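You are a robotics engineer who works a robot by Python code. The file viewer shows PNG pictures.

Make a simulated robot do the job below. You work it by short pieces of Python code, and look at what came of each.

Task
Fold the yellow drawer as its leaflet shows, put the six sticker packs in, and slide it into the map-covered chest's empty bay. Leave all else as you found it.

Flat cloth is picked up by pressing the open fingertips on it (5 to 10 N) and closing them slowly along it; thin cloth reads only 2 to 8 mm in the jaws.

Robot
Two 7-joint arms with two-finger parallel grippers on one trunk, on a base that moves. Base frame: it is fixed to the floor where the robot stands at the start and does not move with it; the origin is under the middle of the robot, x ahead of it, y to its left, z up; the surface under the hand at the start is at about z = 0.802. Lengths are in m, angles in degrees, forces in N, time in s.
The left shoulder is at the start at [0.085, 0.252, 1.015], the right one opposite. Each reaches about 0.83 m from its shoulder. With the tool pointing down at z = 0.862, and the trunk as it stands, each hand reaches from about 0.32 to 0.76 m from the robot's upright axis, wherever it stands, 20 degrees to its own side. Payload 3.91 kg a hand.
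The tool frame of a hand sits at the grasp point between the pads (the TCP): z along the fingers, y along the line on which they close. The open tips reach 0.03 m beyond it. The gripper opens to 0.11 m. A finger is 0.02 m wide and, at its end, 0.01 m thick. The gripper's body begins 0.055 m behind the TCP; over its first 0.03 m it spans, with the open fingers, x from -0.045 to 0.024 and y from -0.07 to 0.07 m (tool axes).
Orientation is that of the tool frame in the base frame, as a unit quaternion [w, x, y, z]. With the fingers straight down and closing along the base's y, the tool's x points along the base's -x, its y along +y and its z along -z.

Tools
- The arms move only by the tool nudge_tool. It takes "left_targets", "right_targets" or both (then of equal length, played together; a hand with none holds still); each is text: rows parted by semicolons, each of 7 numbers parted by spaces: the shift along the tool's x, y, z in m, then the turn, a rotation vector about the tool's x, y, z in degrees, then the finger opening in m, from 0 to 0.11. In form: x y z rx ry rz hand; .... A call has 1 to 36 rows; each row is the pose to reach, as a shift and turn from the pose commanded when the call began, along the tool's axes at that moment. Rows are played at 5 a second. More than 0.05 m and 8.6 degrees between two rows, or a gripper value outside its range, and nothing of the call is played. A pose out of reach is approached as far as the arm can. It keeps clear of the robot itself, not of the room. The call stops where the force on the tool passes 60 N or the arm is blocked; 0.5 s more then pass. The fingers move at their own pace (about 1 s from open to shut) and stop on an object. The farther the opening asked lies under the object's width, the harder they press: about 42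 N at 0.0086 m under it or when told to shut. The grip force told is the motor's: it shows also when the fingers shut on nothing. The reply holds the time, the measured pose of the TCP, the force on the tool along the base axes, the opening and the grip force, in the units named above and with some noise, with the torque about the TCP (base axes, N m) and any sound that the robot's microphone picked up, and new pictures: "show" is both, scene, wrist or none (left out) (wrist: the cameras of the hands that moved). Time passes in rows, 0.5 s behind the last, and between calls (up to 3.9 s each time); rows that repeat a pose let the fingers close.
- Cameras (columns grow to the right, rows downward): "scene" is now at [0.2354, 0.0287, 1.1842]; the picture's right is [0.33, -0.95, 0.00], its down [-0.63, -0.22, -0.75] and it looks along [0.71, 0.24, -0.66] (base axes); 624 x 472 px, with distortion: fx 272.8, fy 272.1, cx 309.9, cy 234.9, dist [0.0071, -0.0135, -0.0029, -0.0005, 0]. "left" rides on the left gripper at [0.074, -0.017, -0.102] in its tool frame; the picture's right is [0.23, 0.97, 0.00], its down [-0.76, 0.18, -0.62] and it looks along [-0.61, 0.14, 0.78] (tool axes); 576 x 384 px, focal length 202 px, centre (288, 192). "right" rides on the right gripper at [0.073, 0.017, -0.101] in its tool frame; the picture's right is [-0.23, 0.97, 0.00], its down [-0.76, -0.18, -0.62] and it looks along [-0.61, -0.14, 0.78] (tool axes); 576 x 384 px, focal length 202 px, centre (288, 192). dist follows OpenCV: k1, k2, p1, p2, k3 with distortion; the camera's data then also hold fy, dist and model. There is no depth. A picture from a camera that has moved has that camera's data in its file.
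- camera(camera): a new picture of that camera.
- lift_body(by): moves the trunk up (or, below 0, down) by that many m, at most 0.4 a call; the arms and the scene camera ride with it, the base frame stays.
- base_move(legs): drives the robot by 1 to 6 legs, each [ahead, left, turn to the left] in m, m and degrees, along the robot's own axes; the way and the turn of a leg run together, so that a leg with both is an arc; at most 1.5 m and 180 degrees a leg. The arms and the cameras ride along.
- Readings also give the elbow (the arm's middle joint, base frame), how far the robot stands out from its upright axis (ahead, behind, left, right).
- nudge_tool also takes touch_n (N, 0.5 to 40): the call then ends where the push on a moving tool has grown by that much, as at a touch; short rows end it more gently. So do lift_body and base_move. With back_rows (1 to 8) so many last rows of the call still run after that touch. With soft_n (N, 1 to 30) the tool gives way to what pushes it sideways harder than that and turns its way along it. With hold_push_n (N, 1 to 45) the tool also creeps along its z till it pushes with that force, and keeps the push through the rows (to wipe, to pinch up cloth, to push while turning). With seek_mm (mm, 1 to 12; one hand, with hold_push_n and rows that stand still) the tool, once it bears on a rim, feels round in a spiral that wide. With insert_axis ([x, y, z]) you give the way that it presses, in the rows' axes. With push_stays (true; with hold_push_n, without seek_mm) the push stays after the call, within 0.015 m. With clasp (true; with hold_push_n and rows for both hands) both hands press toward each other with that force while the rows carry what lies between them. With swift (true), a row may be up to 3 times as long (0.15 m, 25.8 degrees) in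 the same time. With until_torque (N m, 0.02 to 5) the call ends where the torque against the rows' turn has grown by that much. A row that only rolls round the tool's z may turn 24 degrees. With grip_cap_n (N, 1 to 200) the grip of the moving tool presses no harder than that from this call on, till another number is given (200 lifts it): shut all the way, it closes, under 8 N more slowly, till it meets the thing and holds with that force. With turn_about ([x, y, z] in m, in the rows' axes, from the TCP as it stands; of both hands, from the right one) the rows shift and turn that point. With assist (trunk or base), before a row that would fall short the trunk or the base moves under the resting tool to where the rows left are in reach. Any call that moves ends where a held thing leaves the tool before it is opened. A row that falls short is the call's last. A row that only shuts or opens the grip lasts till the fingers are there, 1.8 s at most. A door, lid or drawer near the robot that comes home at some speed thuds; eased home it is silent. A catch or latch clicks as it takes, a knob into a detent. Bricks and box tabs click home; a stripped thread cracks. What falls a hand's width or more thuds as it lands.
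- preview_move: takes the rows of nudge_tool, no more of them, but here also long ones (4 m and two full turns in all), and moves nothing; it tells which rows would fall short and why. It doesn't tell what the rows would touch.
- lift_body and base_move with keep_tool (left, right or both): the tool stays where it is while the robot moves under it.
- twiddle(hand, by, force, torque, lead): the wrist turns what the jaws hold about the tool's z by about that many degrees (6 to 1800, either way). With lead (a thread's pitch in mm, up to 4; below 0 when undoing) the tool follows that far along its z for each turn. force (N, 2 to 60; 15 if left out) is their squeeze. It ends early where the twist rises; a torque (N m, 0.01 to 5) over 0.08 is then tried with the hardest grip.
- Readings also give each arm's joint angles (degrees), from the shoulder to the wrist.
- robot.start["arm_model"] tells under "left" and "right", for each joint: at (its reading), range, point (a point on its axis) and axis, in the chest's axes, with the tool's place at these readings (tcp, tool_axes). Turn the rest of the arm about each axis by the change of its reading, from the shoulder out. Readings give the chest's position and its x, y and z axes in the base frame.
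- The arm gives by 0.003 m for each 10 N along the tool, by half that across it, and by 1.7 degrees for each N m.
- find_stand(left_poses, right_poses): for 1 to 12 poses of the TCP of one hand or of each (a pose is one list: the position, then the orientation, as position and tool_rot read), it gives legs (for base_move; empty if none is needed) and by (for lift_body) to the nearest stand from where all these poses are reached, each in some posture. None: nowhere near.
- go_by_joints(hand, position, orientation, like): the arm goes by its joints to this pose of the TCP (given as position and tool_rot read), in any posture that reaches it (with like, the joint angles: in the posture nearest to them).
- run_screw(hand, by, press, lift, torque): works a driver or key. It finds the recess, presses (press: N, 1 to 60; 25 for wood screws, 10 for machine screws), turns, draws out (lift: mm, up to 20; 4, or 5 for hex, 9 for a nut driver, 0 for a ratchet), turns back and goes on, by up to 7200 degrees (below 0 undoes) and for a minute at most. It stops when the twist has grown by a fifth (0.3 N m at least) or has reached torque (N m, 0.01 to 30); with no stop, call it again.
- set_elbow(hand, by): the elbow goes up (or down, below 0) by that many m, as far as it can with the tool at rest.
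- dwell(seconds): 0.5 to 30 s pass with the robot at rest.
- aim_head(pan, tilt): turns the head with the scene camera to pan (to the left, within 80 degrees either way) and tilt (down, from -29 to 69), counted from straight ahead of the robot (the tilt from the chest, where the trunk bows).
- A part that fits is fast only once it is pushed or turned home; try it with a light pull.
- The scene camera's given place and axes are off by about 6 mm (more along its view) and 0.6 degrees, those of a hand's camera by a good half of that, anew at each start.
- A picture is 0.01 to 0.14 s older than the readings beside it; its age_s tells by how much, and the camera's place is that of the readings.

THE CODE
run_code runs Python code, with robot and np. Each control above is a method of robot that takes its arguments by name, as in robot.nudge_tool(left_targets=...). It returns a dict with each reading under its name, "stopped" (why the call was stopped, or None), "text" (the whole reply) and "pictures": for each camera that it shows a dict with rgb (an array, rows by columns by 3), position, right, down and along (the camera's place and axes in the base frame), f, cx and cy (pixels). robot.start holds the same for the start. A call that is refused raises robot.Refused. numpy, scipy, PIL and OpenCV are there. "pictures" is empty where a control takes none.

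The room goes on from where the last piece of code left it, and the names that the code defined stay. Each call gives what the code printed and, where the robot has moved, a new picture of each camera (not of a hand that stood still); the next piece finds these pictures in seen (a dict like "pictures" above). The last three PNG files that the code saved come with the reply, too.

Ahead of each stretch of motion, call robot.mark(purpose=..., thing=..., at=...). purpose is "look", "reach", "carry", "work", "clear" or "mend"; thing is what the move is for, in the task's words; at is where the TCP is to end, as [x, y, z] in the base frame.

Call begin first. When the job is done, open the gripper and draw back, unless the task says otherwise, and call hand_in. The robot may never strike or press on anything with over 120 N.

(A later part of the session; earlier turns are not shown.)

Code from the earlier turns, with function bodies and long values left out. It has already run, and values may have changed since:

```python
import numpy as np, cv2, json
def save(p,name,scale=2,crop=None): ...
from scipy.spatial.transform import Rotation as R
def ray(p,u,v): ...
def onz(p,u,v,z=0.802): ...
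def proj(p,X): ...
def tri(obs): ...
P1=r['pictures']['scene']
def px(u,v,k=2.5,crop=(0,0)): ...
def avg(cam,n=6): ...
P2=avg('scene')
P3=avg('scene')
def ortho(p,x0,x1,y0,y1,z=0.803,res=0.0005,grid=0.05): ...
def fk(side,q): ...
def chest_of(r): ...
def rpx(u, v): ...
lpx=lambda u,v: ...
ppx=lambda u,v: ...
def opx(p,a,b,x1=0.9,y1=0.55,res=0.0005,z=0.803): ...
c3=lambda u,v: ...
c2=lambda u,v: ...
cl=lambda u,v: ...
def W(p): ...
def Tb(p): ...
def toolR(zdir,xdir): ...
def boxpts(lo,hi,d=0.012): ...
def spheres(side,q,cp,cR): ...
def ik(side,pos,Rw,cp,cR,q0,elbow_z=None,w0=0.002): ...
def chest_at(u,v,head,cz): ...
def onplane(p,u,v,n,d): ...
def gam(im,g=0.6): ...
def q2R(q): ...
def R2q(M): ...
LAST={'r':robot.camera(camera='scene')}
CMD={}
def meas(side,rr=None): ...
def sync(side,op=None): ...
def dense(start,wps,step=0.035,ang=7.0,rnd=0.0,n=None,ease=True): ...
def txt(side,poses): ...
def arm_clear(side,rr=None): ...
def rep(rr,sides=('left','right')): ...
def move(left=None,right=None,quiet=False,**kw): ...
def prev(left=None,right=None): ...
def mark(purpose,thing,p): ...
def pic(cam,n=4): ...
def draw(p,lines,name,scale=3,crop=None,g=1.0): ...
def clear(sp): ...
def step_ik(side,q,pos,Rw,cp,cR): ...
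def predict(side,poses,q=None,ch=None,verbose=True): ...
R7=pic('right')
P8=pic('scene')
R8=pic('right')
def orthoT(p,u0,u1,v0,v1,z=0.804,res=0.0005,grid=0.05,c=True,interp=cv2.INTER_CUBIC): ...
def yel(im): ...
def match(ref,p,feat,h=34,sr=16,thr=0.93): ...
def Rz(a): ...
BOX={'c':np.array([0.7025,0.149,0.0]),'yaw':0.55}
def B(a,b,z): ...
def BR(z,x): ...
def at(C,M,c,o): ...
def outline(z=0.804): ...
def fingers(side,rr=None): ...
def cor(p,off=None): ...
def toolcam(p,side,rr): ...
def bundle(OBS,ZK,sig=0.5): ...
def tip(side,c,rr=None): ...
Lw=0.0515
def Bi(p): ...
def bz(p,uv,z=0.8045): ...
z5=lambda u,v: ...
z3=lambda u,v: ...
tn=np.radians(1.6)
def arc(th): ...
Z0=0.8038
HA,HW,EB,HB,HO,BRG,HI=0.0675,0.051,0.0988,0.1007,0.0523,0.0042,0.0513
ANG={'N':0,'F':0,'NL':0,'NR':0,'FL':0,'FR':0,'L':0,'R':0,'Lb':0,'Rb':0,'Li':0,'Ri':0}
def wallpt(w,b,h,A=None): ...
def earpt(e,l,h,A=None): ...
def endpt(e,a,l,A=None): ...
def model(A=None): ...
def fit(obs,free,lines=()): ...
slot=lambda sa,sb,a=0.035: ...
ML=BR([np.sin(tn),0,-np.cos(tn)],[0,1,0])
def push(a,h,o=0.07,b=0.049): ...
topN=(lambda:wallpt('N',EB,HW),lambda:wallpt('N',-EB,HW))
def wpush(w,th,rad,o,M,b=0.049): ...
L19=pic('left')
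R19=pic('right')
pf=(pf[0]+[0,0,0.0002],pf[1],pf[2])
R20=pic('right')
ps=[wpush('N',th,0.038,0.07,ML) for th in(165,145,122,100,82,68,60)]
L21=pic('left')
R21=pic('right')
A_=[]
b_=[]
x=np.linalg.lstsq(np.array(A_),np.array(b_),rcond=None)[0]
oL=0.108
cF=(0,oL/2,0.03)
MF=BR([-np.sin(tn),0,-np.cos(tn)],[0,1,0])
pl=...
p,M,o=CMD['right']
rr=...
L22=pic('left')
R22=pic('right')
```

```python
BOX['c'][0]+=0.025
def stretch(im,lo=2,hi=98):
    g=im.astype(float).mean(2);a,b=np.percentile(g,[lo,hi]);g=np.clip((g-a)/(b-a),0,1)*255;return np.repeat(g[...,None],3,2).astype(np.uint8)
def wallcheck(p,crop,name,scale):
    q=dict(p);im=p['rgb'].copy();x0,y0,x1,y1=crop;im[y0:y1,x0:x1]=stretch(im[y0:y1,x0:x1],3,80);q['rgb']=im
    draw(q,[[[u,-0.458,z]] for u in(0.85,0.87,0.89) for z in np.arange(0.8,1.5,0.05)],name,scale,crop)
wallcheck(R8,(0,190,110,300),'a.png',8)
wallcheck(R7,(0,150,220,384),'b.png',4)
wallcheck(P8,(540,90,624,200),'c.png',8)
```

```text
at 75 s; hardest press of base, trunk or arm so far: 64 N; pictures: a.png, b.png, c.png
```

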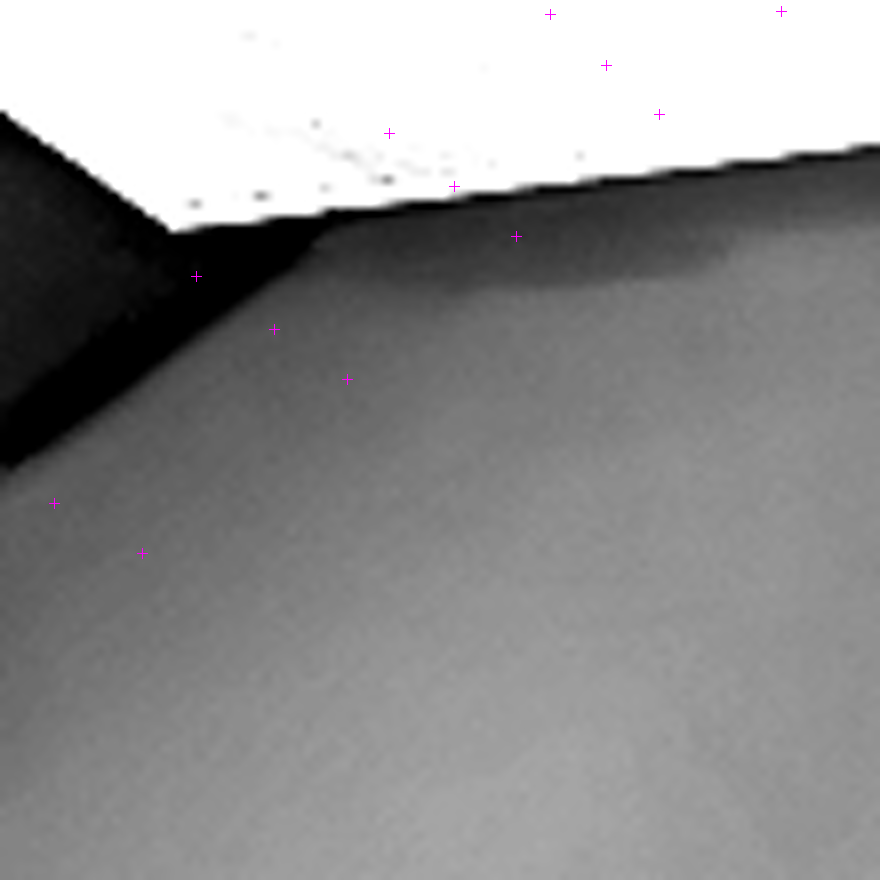

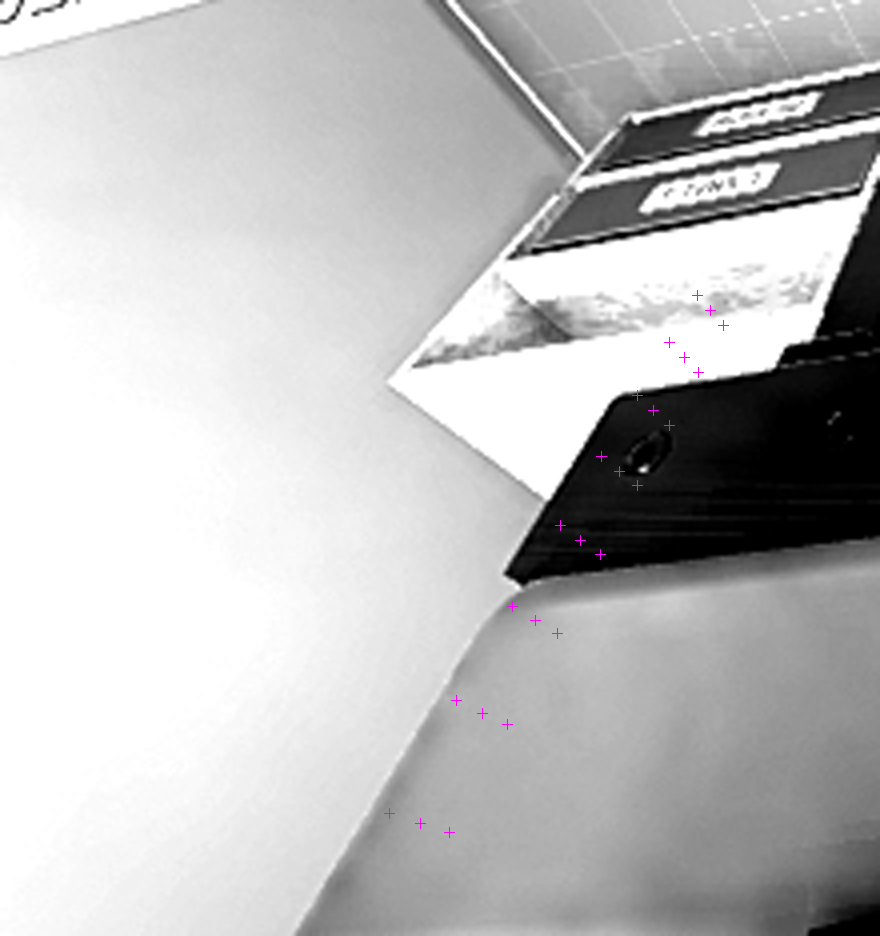

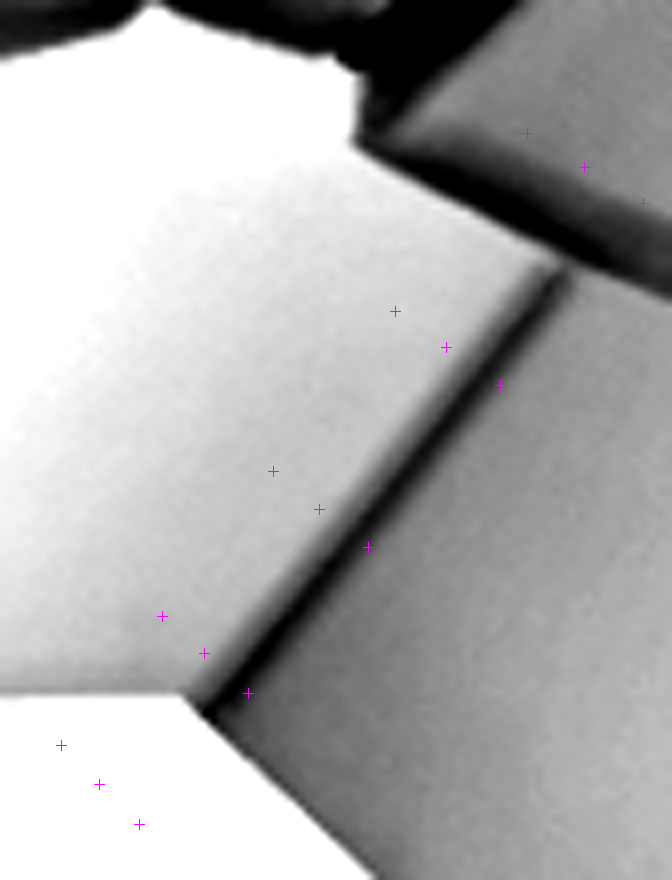

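```python
fit([(L22,px(446,127),slot(-1,1)),(L22,px(706,199),slot(1,1)),(R22,px(693,367),slot(-1,-1)),(R22,px(737,532),slot(1,-1))],['u','v','yaw'])
print('far edge',bz(L22,px(978,265)),bz(L22,px(826,555)))
p,M,o=CMD['right'];mark('work','hold the yellow drawer blank down',p)
rr=move(right=[(p,M,0.09)]*3,hold_push_n=32,push_stays=True)
oL=0.11;cF=(0,oL/2,0.03);tn=np.radians(1.5);MF=BR([-np.sin(tn),0,-np.cos(tn)],[0,1,0])
sync('left',0.11)
mark('reach','far long wall of the yellow drawer',at(B(0.1215,0.047,0.803),MF,cF,oL)[0])
ps=[at(B(a,0.047,z),MF,cF,oL) for a,z in[(0.110,0.820),(0.119,0.813),(0.1215,0.808),(0.1215,0.805),(0.1215,0.8035),(0.1215,0.802),(0.1215,0.801),(0.1215,0.800),(0.1215,0.799),(0.1215,0.798)]]
rr=move(left=ps,touch_n=4)
print(tip('left',cF),tip('left',(0,-oL/2,0.03)))
L23=pic('left');draw(L23,model(),'a.png',5,(200,30,480,240),0.7)
```

```text
{'u': 701.2, 'v': 149.3, 'yaw': -0.2} res [ 1.2 -1.3  0.3 -2.8 -3.2  1.1 -2.4 -0.6]
far edge [0.1187 0.0964 0.8045] [ 0.1188 -0.0337  0.8045]
t 76.1 stopped: None
  right p [0.6795 0.0603 0.8335] z [ 0.008 -0.    -1.   ] x [-1.    -0.014 -0.008] F [-0.  -4.1 36.3] T [-0.14  0.11  0.1 ] open 0.0903 g 0.1
     q [104.3, 23.3, -121.9, 87.2, -91.1, 56.9, -115.9] elbow [ 0.544 -0.161  1.19 ] {'leaf': 0.071, 'chest': 0.091, 'blue': 0.263, 'other': 0.416, 'wall': 0.11, 'side': 0.237, 'table': 0.077}
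  >> left_mean force: [-0.08, 0.25, 0.08]
  >> right_mean force: [1.46, -2.04, 24.93]
  >> right_still pressing with: 32
  >> right joints allow a turn about the tool's z of: [290.0, -50.0]
  >> hardest press of base, trunk or arm so far: 64 N
  >> stops so far: 2
t 78.9 stopped: stopped in row 9 (left hand): the force on the tool changed by as much as was asked; the commanded pose now lies on the row's line, as far along as the tool got
  left p [0.771  0.1972 0.8341] z [-0.018 -0.001 -1.   ] x [ 0.002  1.    -0.001] F [-1.   0.2  0.8] T [-0.02 -0.06 -0.01] open 0.1085 g 0.1
     q [87.3, -9.7, -91.2, 29.1, 79.3, -75.4, -49.8] elbow [0.536 0.365 1.11 ] {'leaf': 0.24, 'chest': 0.312, 'blue': 0.102, 'other': 0.242, 'wall': -0.012, 'side': 0.604, 'table': 0.076}
  >> right_still pressing with: 32
  >> left joints allow a turn about the tool's z of: [120.0, -220.0]
  >> hardest press of base, trunk or arm so far: 64 N
  >> stops so far: 2
  >> stopped in row 9 (left hand): the force on the tool changed by as much as was asked; the commanded pose now lies on the row's line, as far along as the tool got
[0.1241 0.0482 0.8031] [0.0141 0.0481 0.8051]
at 79 s; hardest press of base, trunk or arm so far: 64 N; pictures: scene, left, a.png
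```

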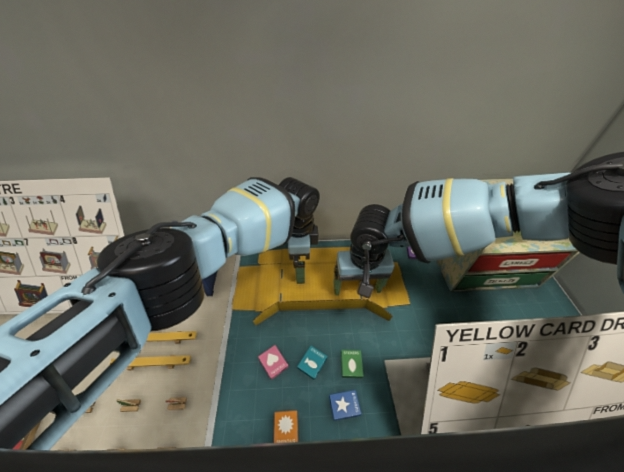

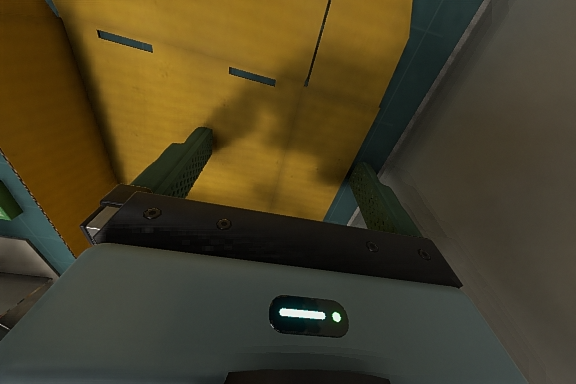

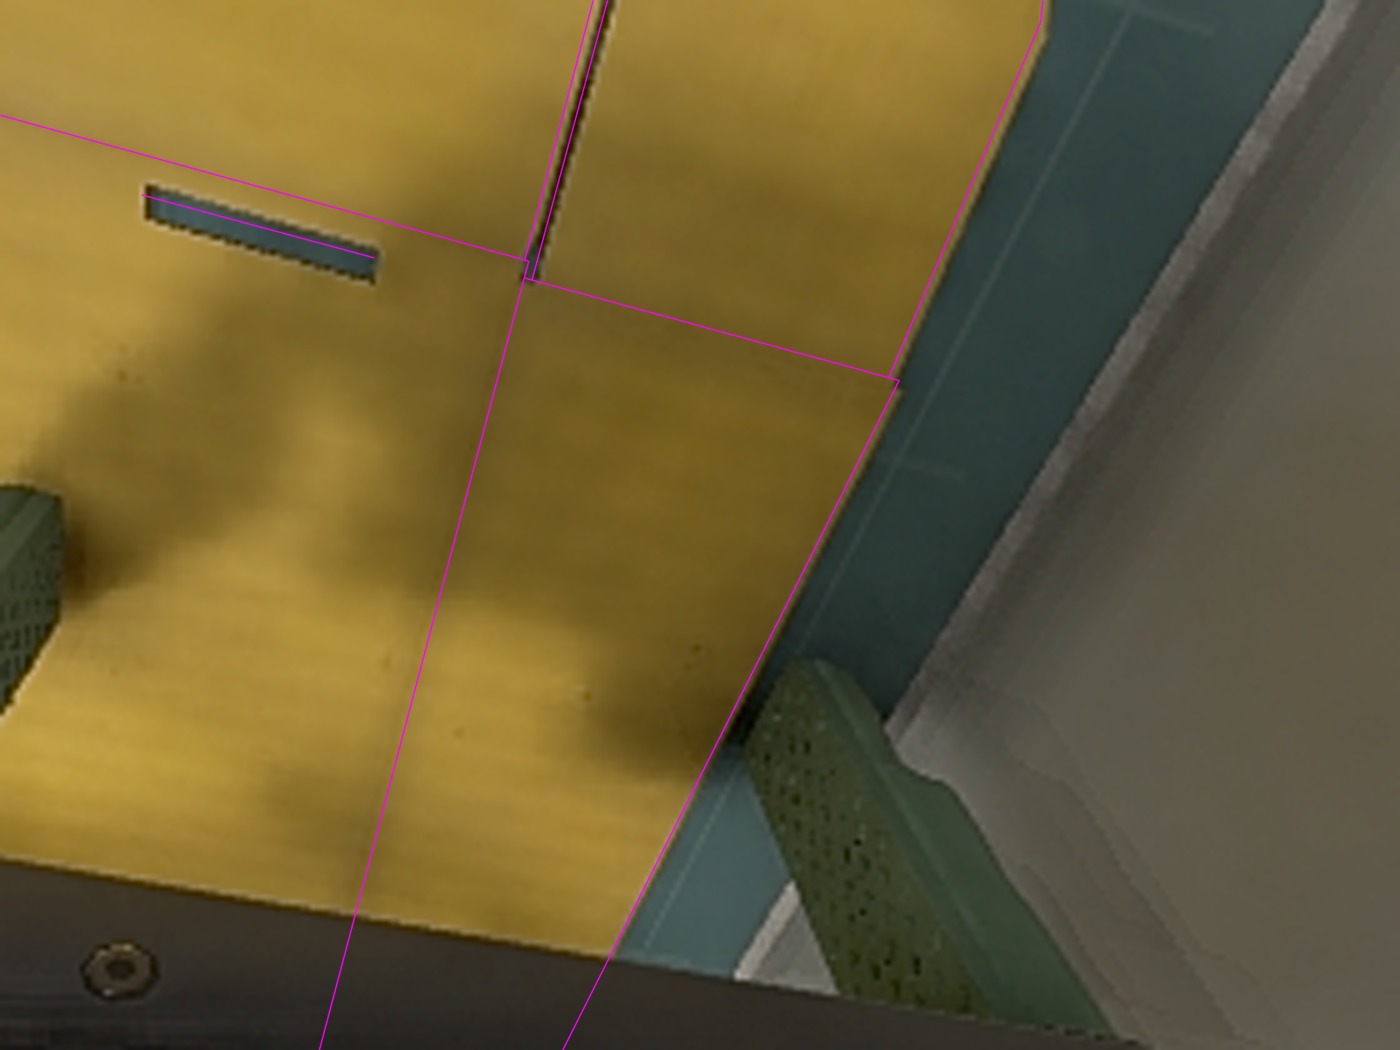

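```python
mark('work','fold the far long wall up',at(B(0.033,0.047,0.815),MF,(0,0.022,0.03),0.044)[0])
p,M,o=CMD['left'];C=p+M@np.array([0,0.054,0.03]);M2=R.from_rotvec([0,np.radians(0.8),0]).as_matrix()@M
print(M2[:,2])
g=at(C+[-0.002,0,-0.0006],M2,(0,0.054,0.03),0.0)
rr=move(left=[g,g],grip_cap_n=5)
o=rr['left_opening'];print(tip('left',(0,o/2,0.03)),tip('left',(0,-o/2,0.03)))
```

```text
[-0.0324 -0.0007 -0.9995]
t 79.7 stopped: None
  left p [0.7724 0.1978 0.8336] z [-0.033 -0.    -0.999] x [ 0.005  1.    -0.   ] F [ 7.7 -0.   0.9] T [-0.03 -0.2  -0.05] open 0.0979 g 3.7
     q [87.3, -10.6, -90.7, 26.8, 79.8, -75.9, -51.5] elbow [0.534 0.359 1.109] {'leaf': 0.241, 'chest': 0.314, 'blue': 0.101, 'other': 0.242, 'wall': -0.015, 'side': 0.606, 'table': 0.074}
  >> right_still pressing with: 32
  >> left joints allow a turn about the tool's z of: [120.0, -220.0]
  >> hardest press of base, trunk or arm so far: 64 N
  >> stops so far: 2
[0.1189 0.0486 0.802 ] [0.0211 0.0489 0.8052]
at 80 s; hardest press of base, trunk or arm so far: 64 N; pictures: scene, left
```

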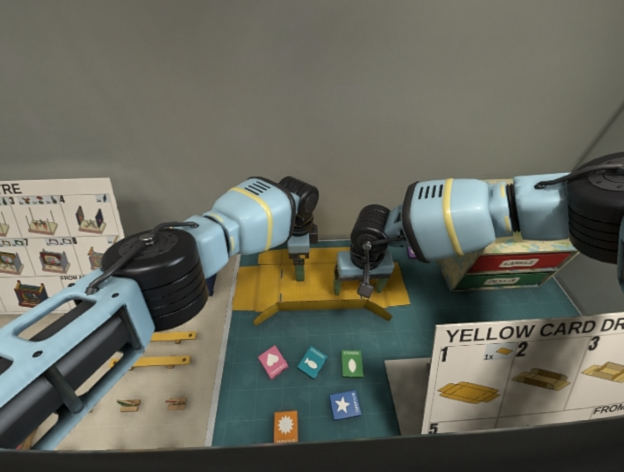

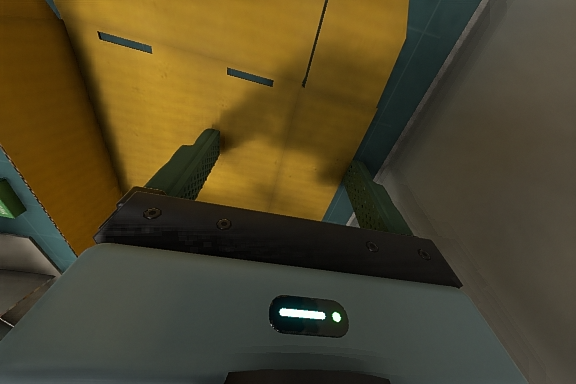

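```python
p,M,o=CMD['left'];du=Rz(BOX['yaw'])[:,0]
def arc(th): th=np.radians(th);return p-du*Lw*(1-np.cos(th))+np.array([0,0,Lw*np.sin(th)])
ps=[(arc(th),M,0.0) for th in(1.2,3,5.5,9,15,22,29,36,42,47)]
ps+=[at(B(a,0.048,Z0+h),MF,(0,o/2,0.03),o) for a,h,o in[(0.092,0.037,0.075),(0.080,0.037,0.07),(0.068,0.037,0.065),(0.060,0.036,0.06)]]
print([Bi(x[0]).round(4) for x in ps[-6:]])
rr=move(left=ps)
o=rr['left_opening'];print(tip('left',(0,o/2,0.03)))
L24=pic('left');ANG['F']=102;draw(L24,model(),'a.png',2.5,None,0.7)
```

```text
[array([0.0548, 0.0482, 0.8687]), array([0.0517, 0.0482, 0.8719]), array([0.0553, 0.048 , 0.8718]), array([0.0458, 0.048 , 0.8717]), array([0.0363, 0.048 , 0.8716]), array([0.0308, 0.048 , 0.8706])]
t 85.2 stopped: None
  left p [0.7333 0.1963 0.8704] z [-0.028  0.001 -1.   ] x [0.005 1.    0.001] F [ 0.6 -0.1  0.4] T [-0.01  0.01  0.03] open 0.0601 g 0.2
     q [89.5, 1.6, -90.3, 56.4, 77.3, -81.0, -34.3] elbow [0.55  0.428 1.121] {'leaf': 0.245, 'chest': 0.313, 'blue': 0.113, 'other': 0.219, 'wall': 0.025, 'side': 0.605, 'table': 0.113}
  >> right_still pressing with: 32
  >> left joints allow a turn about the tool's z of: [130.0, -210.0]
  >> hardest press of base, trunk or arm so far: 64 N
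  >> stops so far: 2
[0.0611 0.0471 0.8396]
at 85 s; hardest press of base, trunk or arm so far: 64 N; pictures: scene, left, a.png
```

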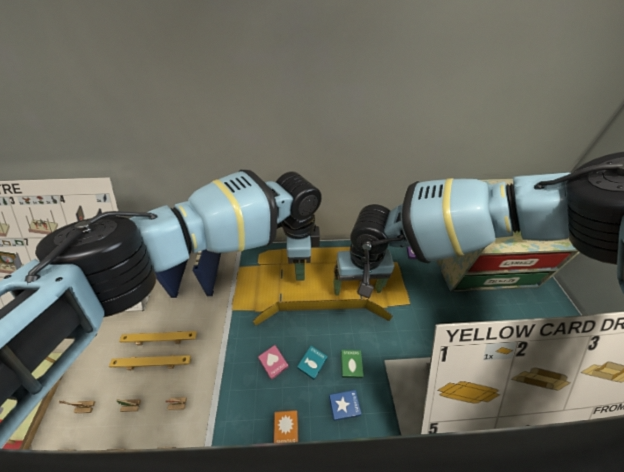

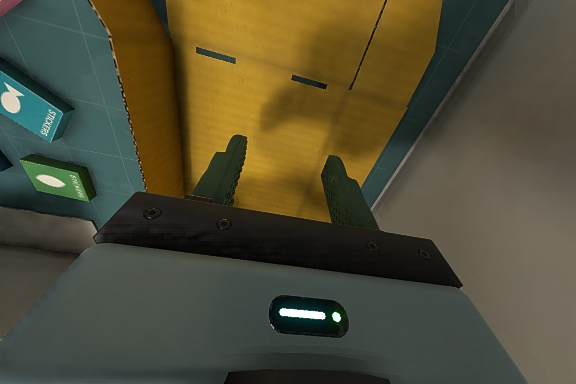

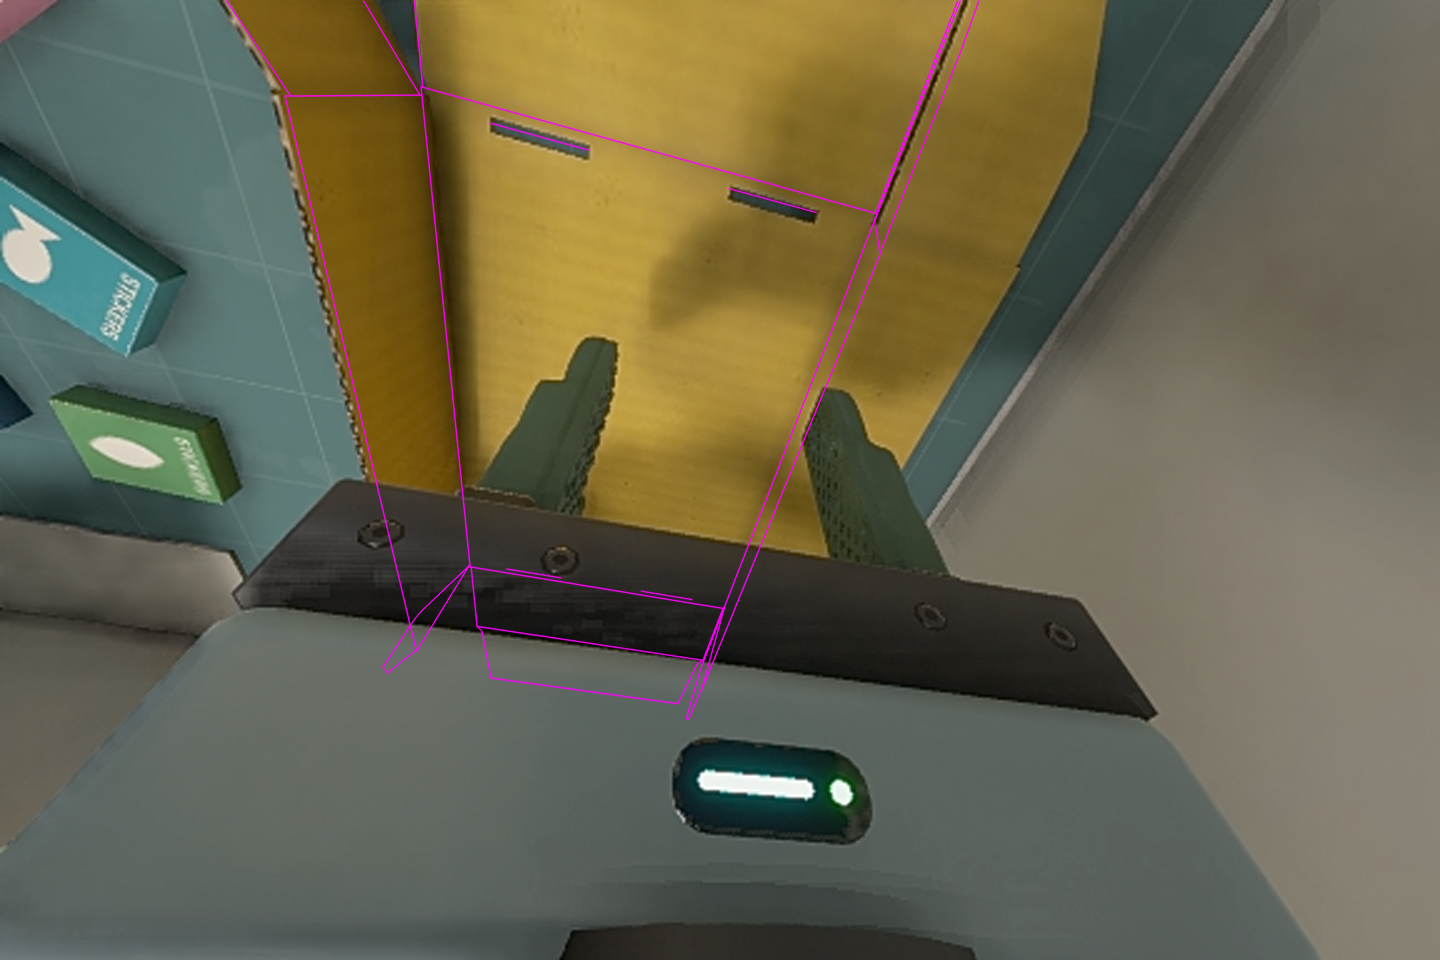

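```python
R24=pic('right');P24=pic('scene');ANG['F']=0
fit([(L24,px(540,138),slot(-1,1)),(L24,px(773,205),slot(1,1))],['u','v','yaw'])
print(bz(L24,px(1018,268)),bz(L24,px(1088,130)),bz(L24,px(879,221)),'| before',bz(L22,px(978,265)),bz(L22,px(1046,112)),bz(L22,px(821,218)))
draw(L24,model(),'a.png',5,(270,0,480,210),0.6)
draw(R24,model(),'b.png',6,(380,150,576,280),0.6)
save(P24,'c.png',7,(225,225,425,335))
print(LAST['r']['right_contact_force'],LAST['r']['right_position'])
```

```text
{'u': 700.3, 'v': 148.5, 'yaw': -0.9} res [ 0.3  0.  -0.3 -0.1]
[0.1184 0.0989 0.8045] [0.1152 0.1364 0.8045] [0.0686 0.1006 0.8045] | before [0.1183 0.0987 0.8045] [0.1149 0.1363 0.8045] [0.0681 0.0994 0.8045]
[0.0, -3.2, 30.9] [0.6724, 0.1148, 0.8335]
at 85 s; hardest press of base, trunk or arm so far: 64 N; pictures: a.png, b.png, c.png
```

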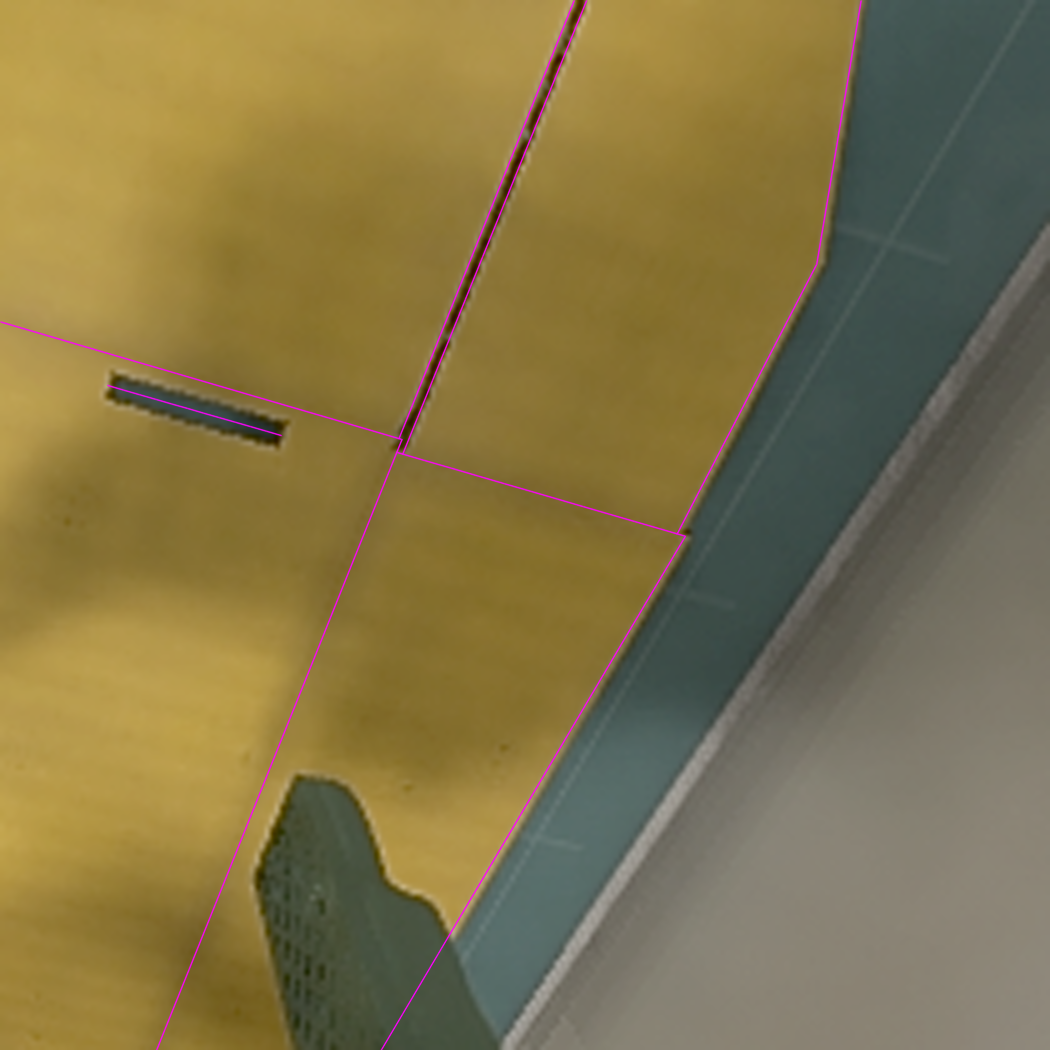

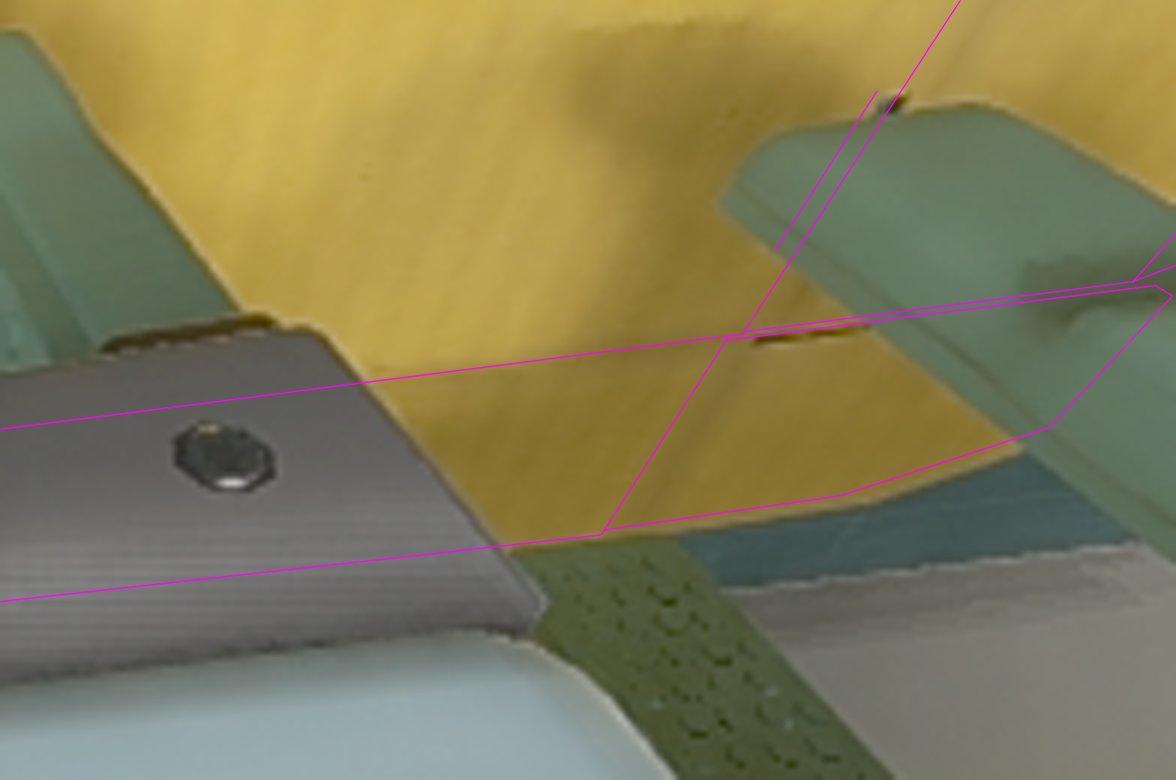

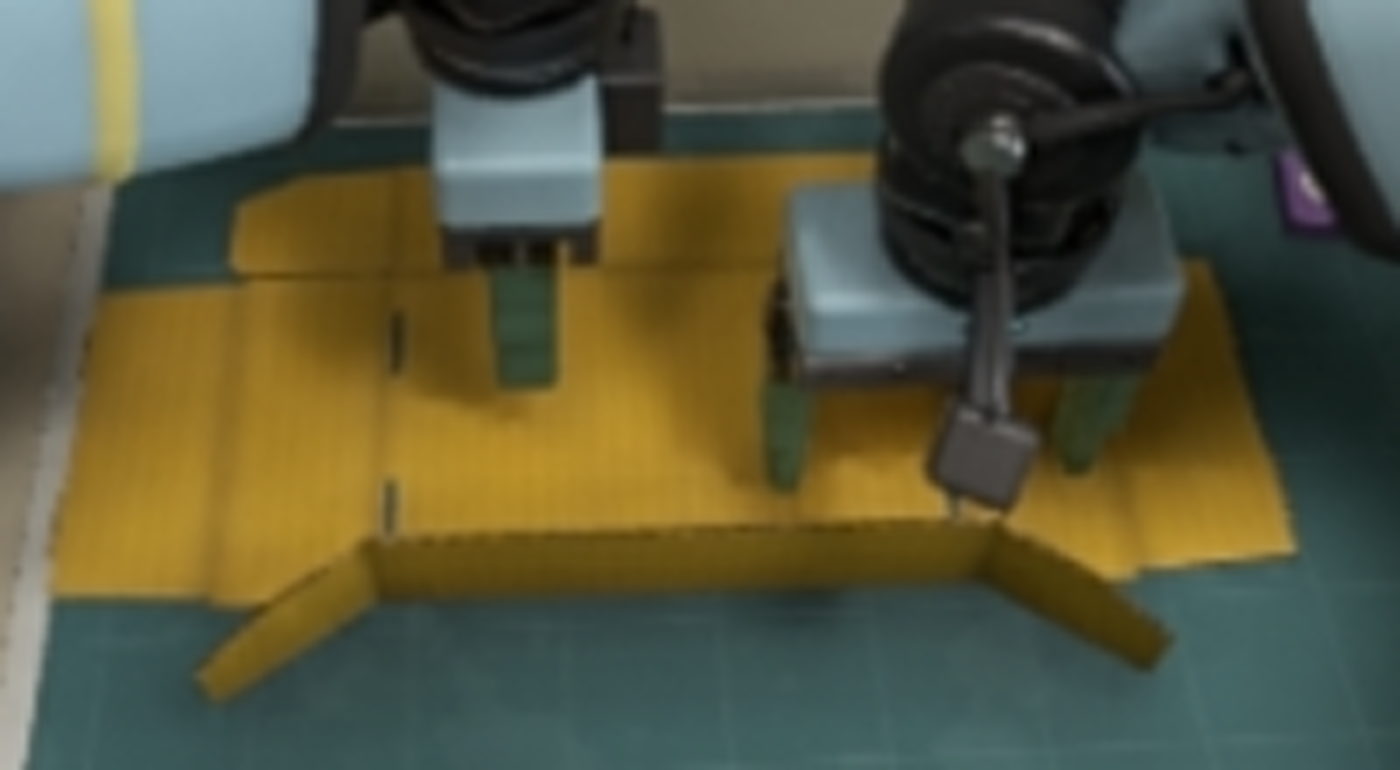

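```python
BOX['c'][:2]=[0.7005,0.149];BOX['yaw']=-0.3
fit([(L24,px(540,138),slot(-1,1)),(L24,px(773,205),slot(1,1))],['u','v'])
p,M,o=CMD['right']
mark('mend','far long wall: finger back to its edge',at(B(0.1215,0.042,0.803),MF,cF,0.108)[0])
rr=move(right=[(p,M,0.09)]*2,hold_push_n=40,push_stays=True,quiet=True)
oL=0.108;cF=(0,oL/2,0.03);tn=np.radians(2.0);MF=BR([-np.sin(tn),0,-np.cos(tn)],[0,1,0]);sync('left',0.06)
ps=[at(B(0.085,0.044,0.832),MF,(0,0.04,0.03),0.08),at(B(0.110,0.042,0.821),MF,cF,oL),at(B(0.120,0.042,0.812),MF,cF,oL)]
rr=move(left=ps,grip_cap_n=200,quiet=True)
ps=[at(B(a,0.042,z),MF,cF,oL) for a,z in[(0.1205,0.807),(0.1205,0.804),(0.1205,0.802),(0.1205,0.801),(0.1205,0.800),(0.1205,0.799),(0.1205,0.798)]]
rr=move(left=ps,touch_n=4)
print(tip('left',cF),tip('left',(0,-oL/2,0.03)))
if tip('left',cF)[2]<0.8038:
    mark('work','fold the far long wall up',at(B(0.033,0.042,0.815),MF,(0,0.022,0.03),0.044)[0])
    p,M,o=CMD['left'];g=(p+[-0.001,0,-0.0006],M,0.0)
    rr=move(left=[g,g],grip_cap_n=6)
    o=rr['left_opening'];print(tip('left',(0,o/2,0.03)),tip('left',(0,-o/2,0.03)))
    p,M,o=CMD['left']
    rr=move(left=[(p+[-d,0,dz],M,0.0) for d,dz in[(.0006,.0008),(.001,.0016),(.0013,.0025),(.0016,.0035),(.0019,.0045),(.0022,.0055)]])
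    o=rr['left_opening'];print(tip('left',(0,o/2,0.03)),tip('left',(0,-o/2,0.03)))
```

```text
{'u': 701.3, 'v': 148.5} res [ 0.2  0.5 -0.2 -0.7]
t 89.5 stopped: stopped in row 6 (left hand): the force on the tool changed by as much as was asked; the commanded pose now lies on the row's line, as far along as the tool got
  left p [0.7702 0.1898 0.8346] z [-0.034  0.001 -0.999] x [0.005 1.    0.001] F [ 0.3 -0.3 -0.3] T [-0.01  0.02  0.  ] open 0.1085 g 0.0
     q [86.8, -13.8, -88.4, 21.6, 77.9, -76.2, -53.5] elbow [0.531 0.345 1.11 ] {'leaf': 0.229, 'chest': 0.305, 'blue': 0.11, 'other': 0.255, 'wall': -0.014, 'side': 0.597, 'table': 0.075}
  >> right_still pressing with: 40
  >> left joints allow a turn about the tool's z of: [120.0, -220.0]
  >> hardest press of base, trunk or arm so far: 64 N
  >> stops so far: 2
  >> stopped in row 6 (left hand): the force on the tool changed by as much as was asked; the commanded pose now lies on the row's line, as far along as the tool got
[0.1217 0.0418 0.8028] [0.0137 0.0418 0.8064]
t 90.8 stopped: None
  left p [0.7726 0.1914 0.8347] z [-0.027 -0.    -1.   ] x [ 0.005  1.    -0.   ] F [ 9.  -1.9  0.6] T [-0.06 -0.31 -0.06] open 0.0949 g 4.2
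     q [86.8, -13.6, -88.2, 21.7, 77.7, -75.9, -53.7] elbow [0.529 0.346 1.112] {'leaf': 0.23, 'chest': 0.306, 'blue': 0.108, 'other': 0.254, 'wall': -0.014, 'side': 0.598, 'table': 0.076}
  >> right_still pressing with: 40
  >> left joints allow a turn about the tool's z of: [120.0, -220.0]
  >> hardest press of base, trunk or arm so far: 64 N
  >> stops so far: 2
[0.1178 0.0432 0.8034] [0.0229 0.0432 0.806 ]
t 92.3 stopped: None
  left p [0.7705 0.1902 0.8401] z [-0.023 -0.002 -1.   ] x [ 0.005  1.    -0.002] F [10.8 -2.   0. ] T [-0.11 -0.33 -0.09] open 0.0952 g 5.5
     q [87.2, -11.0, -88.3, 27.3, 77.2, -76.6, -50.8] elbow [0.534 0.36  1.112] {'leaf': 0.236, 'chest': 0.307, 'blue': 0.108, 'other': 0.248, 'wall': -0.013, 'side': 0.599, 'table': 0.082}
  >> right_still pressing with: 40
  >> left joints allow a turn about the tool's z of: [120.0, -220.0]
  >> hardest press of base, trunk or arm so far: 64 N
  >> stops so far: 2
[0.116 0.042 0.809] [0.0208 0.0421 0.8112]
at 92 s; hardest press of base, trunk or arm so far: 64 N; pictures: scene, left
```

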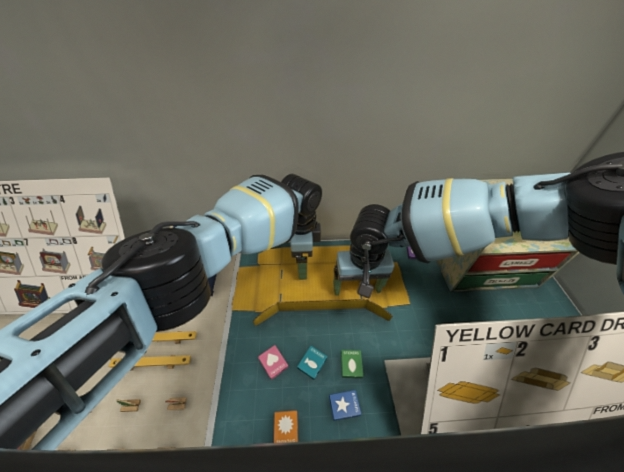

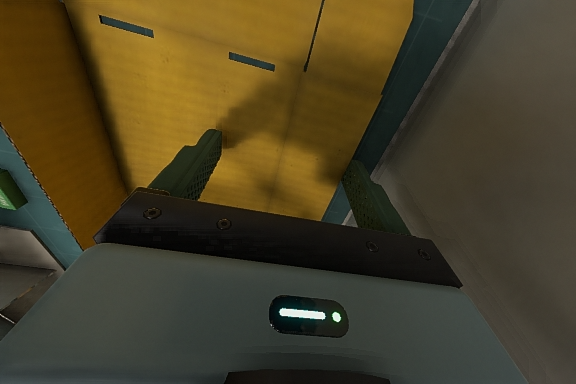

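```python
p,M,o=CMD['left'];du=Rz(BOX['yaw'])[:,0];t0=np.radians(7)
def arc(th,f): th=np.radians(th);return p-du*(Lw*(np.cos(t0)-np.cos(th))+f)+np.array([0,0,Lw*(np.sin(th)-np.sin(t0))])
ps=[(arc(th,f),M,0.0) for th,f in[(9,.0004),(12,.0008),(16,.0012),(21,.0017),(27,.0025),(33,.004),(39,.006)]]
pe=Bi(ps[-1][0]);print(pe)
ps+=[(B(pe[0]-d,0.042,pe[2]+dz),MF,o) for d,dz,o in[(0.007,0.002,0.08),(0.014,0.003,0.07),(0.020,0.003,0.06)]]
rr=move(left=ps)
o=rr['left_opening'];print(tip('left',(0,o/2,0.03)))
L25=pic('left');ANG['F']=102;draw(L25,model(),'a.png',2.5,None,0.7)
```

```text
[0.0484 0.0417 0.8656]
t 96.9 stopped: None
  left p [0.7291 0.1914 0.8684] z [-0.037 -0.001 -0.999] x [ 0.005  1.    -0.001] F [ 2.  -1.   0.5] T [-0.03 -0.09 -0.02] open 0.0825 g 1.1
     q [88.2, 0.5, -88.0, 55.3, 75.6, -82.3, -34.7] elbow [0.547 0.425 1.115] {'leaf': 0.239, 'chest': 0.307, 'blue': 0.118, 'other': 0.221, 'wall': 0.027, 'side': 0.599, 'table': 0.11}
  >> right_still pressing with: 40
  >> left joints allow a turn about the tool's z of: [130.0, -210.0]
  >> hardest press of base, trunk or arm so far: 64 N
  >> stops so far: 2
[0.0677 0.0431 0.8369]
at 97 s; hardest press of base, trunk or arm so far: 64 N; pictures: scene, left, a.png
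```

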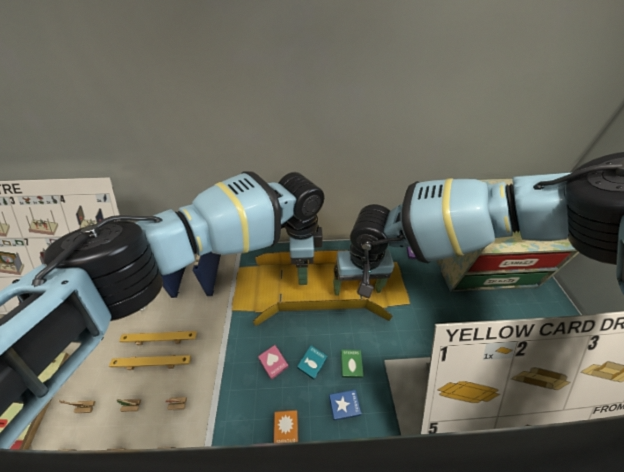

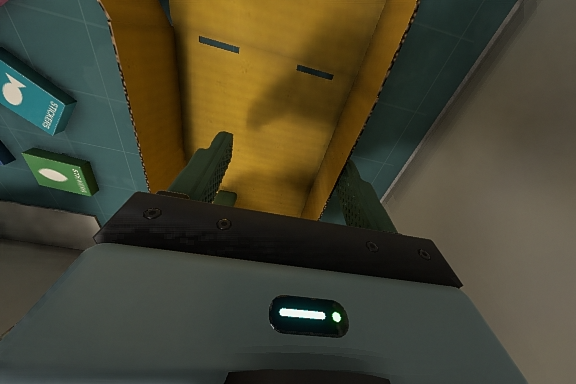

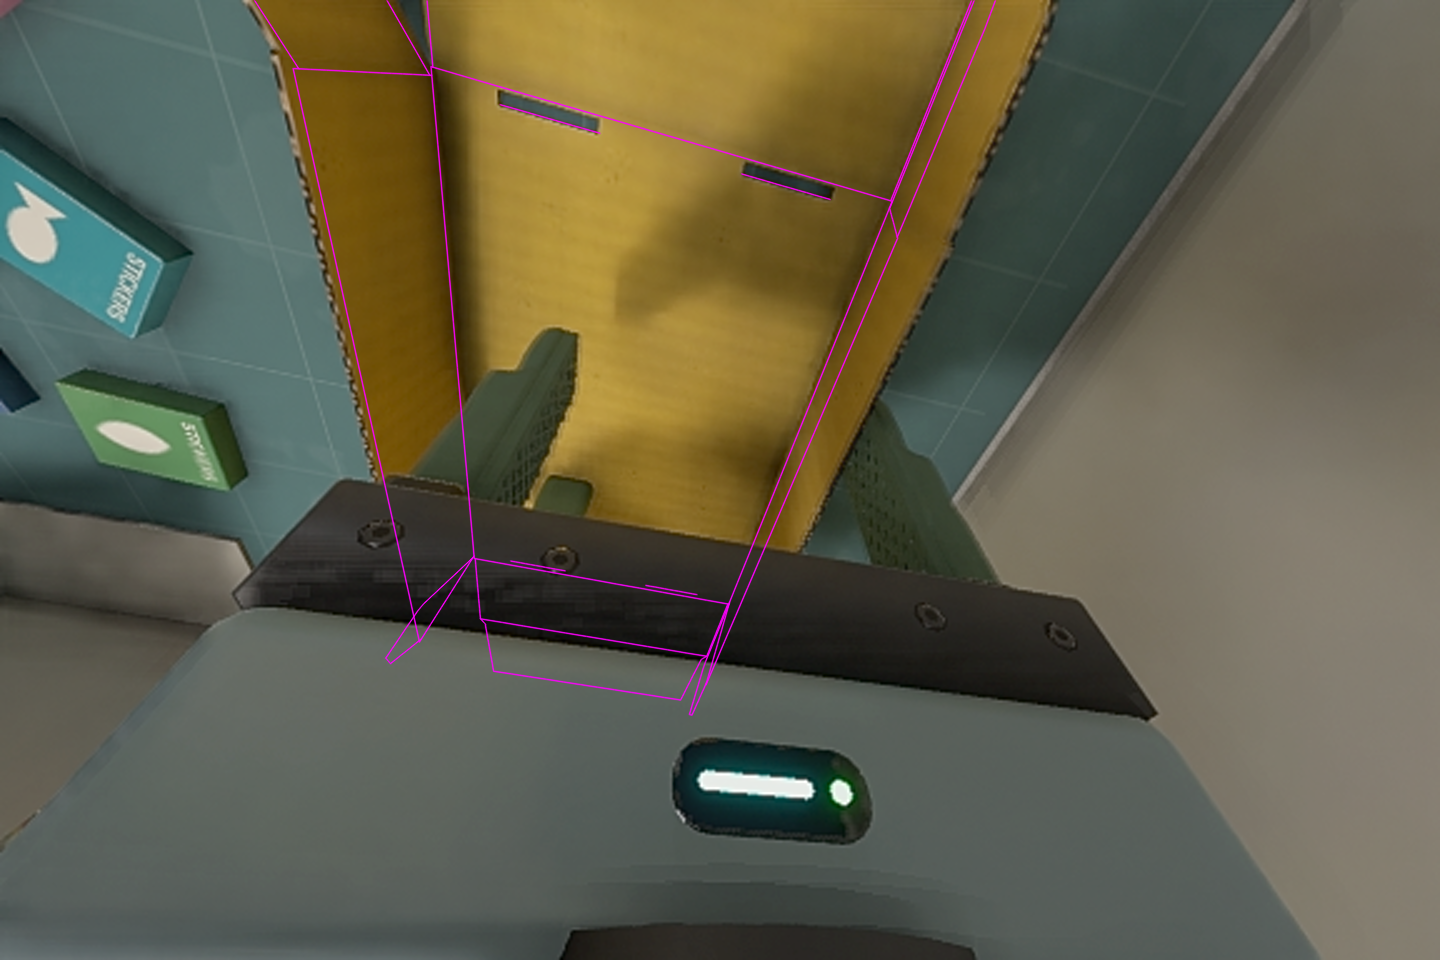

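```python
fit([(L25,px(548,111),slot(-1,1)),(L25,px(788,180),slot(1,1))],['u','v'])
MF=BR([-np.sin(tn),0,-np.cos(tn)],[0,1,0])
mark('work','over-fold the far long wall so that it stays up',wpush('F',152,0.037,0.05,MF,0.044)[0])
ps=[wpush('F',th,0.036,o,MF,0.044) for th,o in[(100,0.06),(116,0.055),(130,0.05),(141,0.05),(148,0.05),(151,0.05)]]
rr=move(left=ps,grip_cap_n=200)
o=rr['left_opening'];print(tip('left',(0,o/2,0.03)))
L26=pic('left');R26=pic('right');ANG['F']=150;draw(L26,model(),'a.png',2.5,None,0.7);draw(R26,model(),'b.png',2.5,None,0.7)
```

```text
{'u': 700.9, 'v': 150.2} res [ 0.5  0.  -0.6 -0.2]
t 98.8 stopped: None
  left p [0.7166 0.1944 0.8556] z [-0.031 -0.004 -0.999] x [ 0.005  1.    -0.004] F [4.4 0.7 6. ] T [-0.   -0.27 -0.01] open 0.0506 g 2.6
     q [86.5, 2.7, -88.5, 60.0, 73.9, -81.4, -32.0] elbow [0.543 0.436 1.104] {'leaf': 0.237, 'chest': 0.311, 'blue': 0.109, 'other': 0.213, 'wall': 0.041, 'side': 0.603, 'table': 0.098}
  >> right_still pressing with: 40
  >> left joints allow a turn about the tool's z of: [140.0, -210.0]
  >> hardest press of base, trunk or arm so far: 64 N
  >> stops so far: 2
[0.0398 0.0441 0.8248]
at 99 s; hardest press of base, trunk or arm so far: 64 N; pictures: scene, left, a.png, b.png
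```

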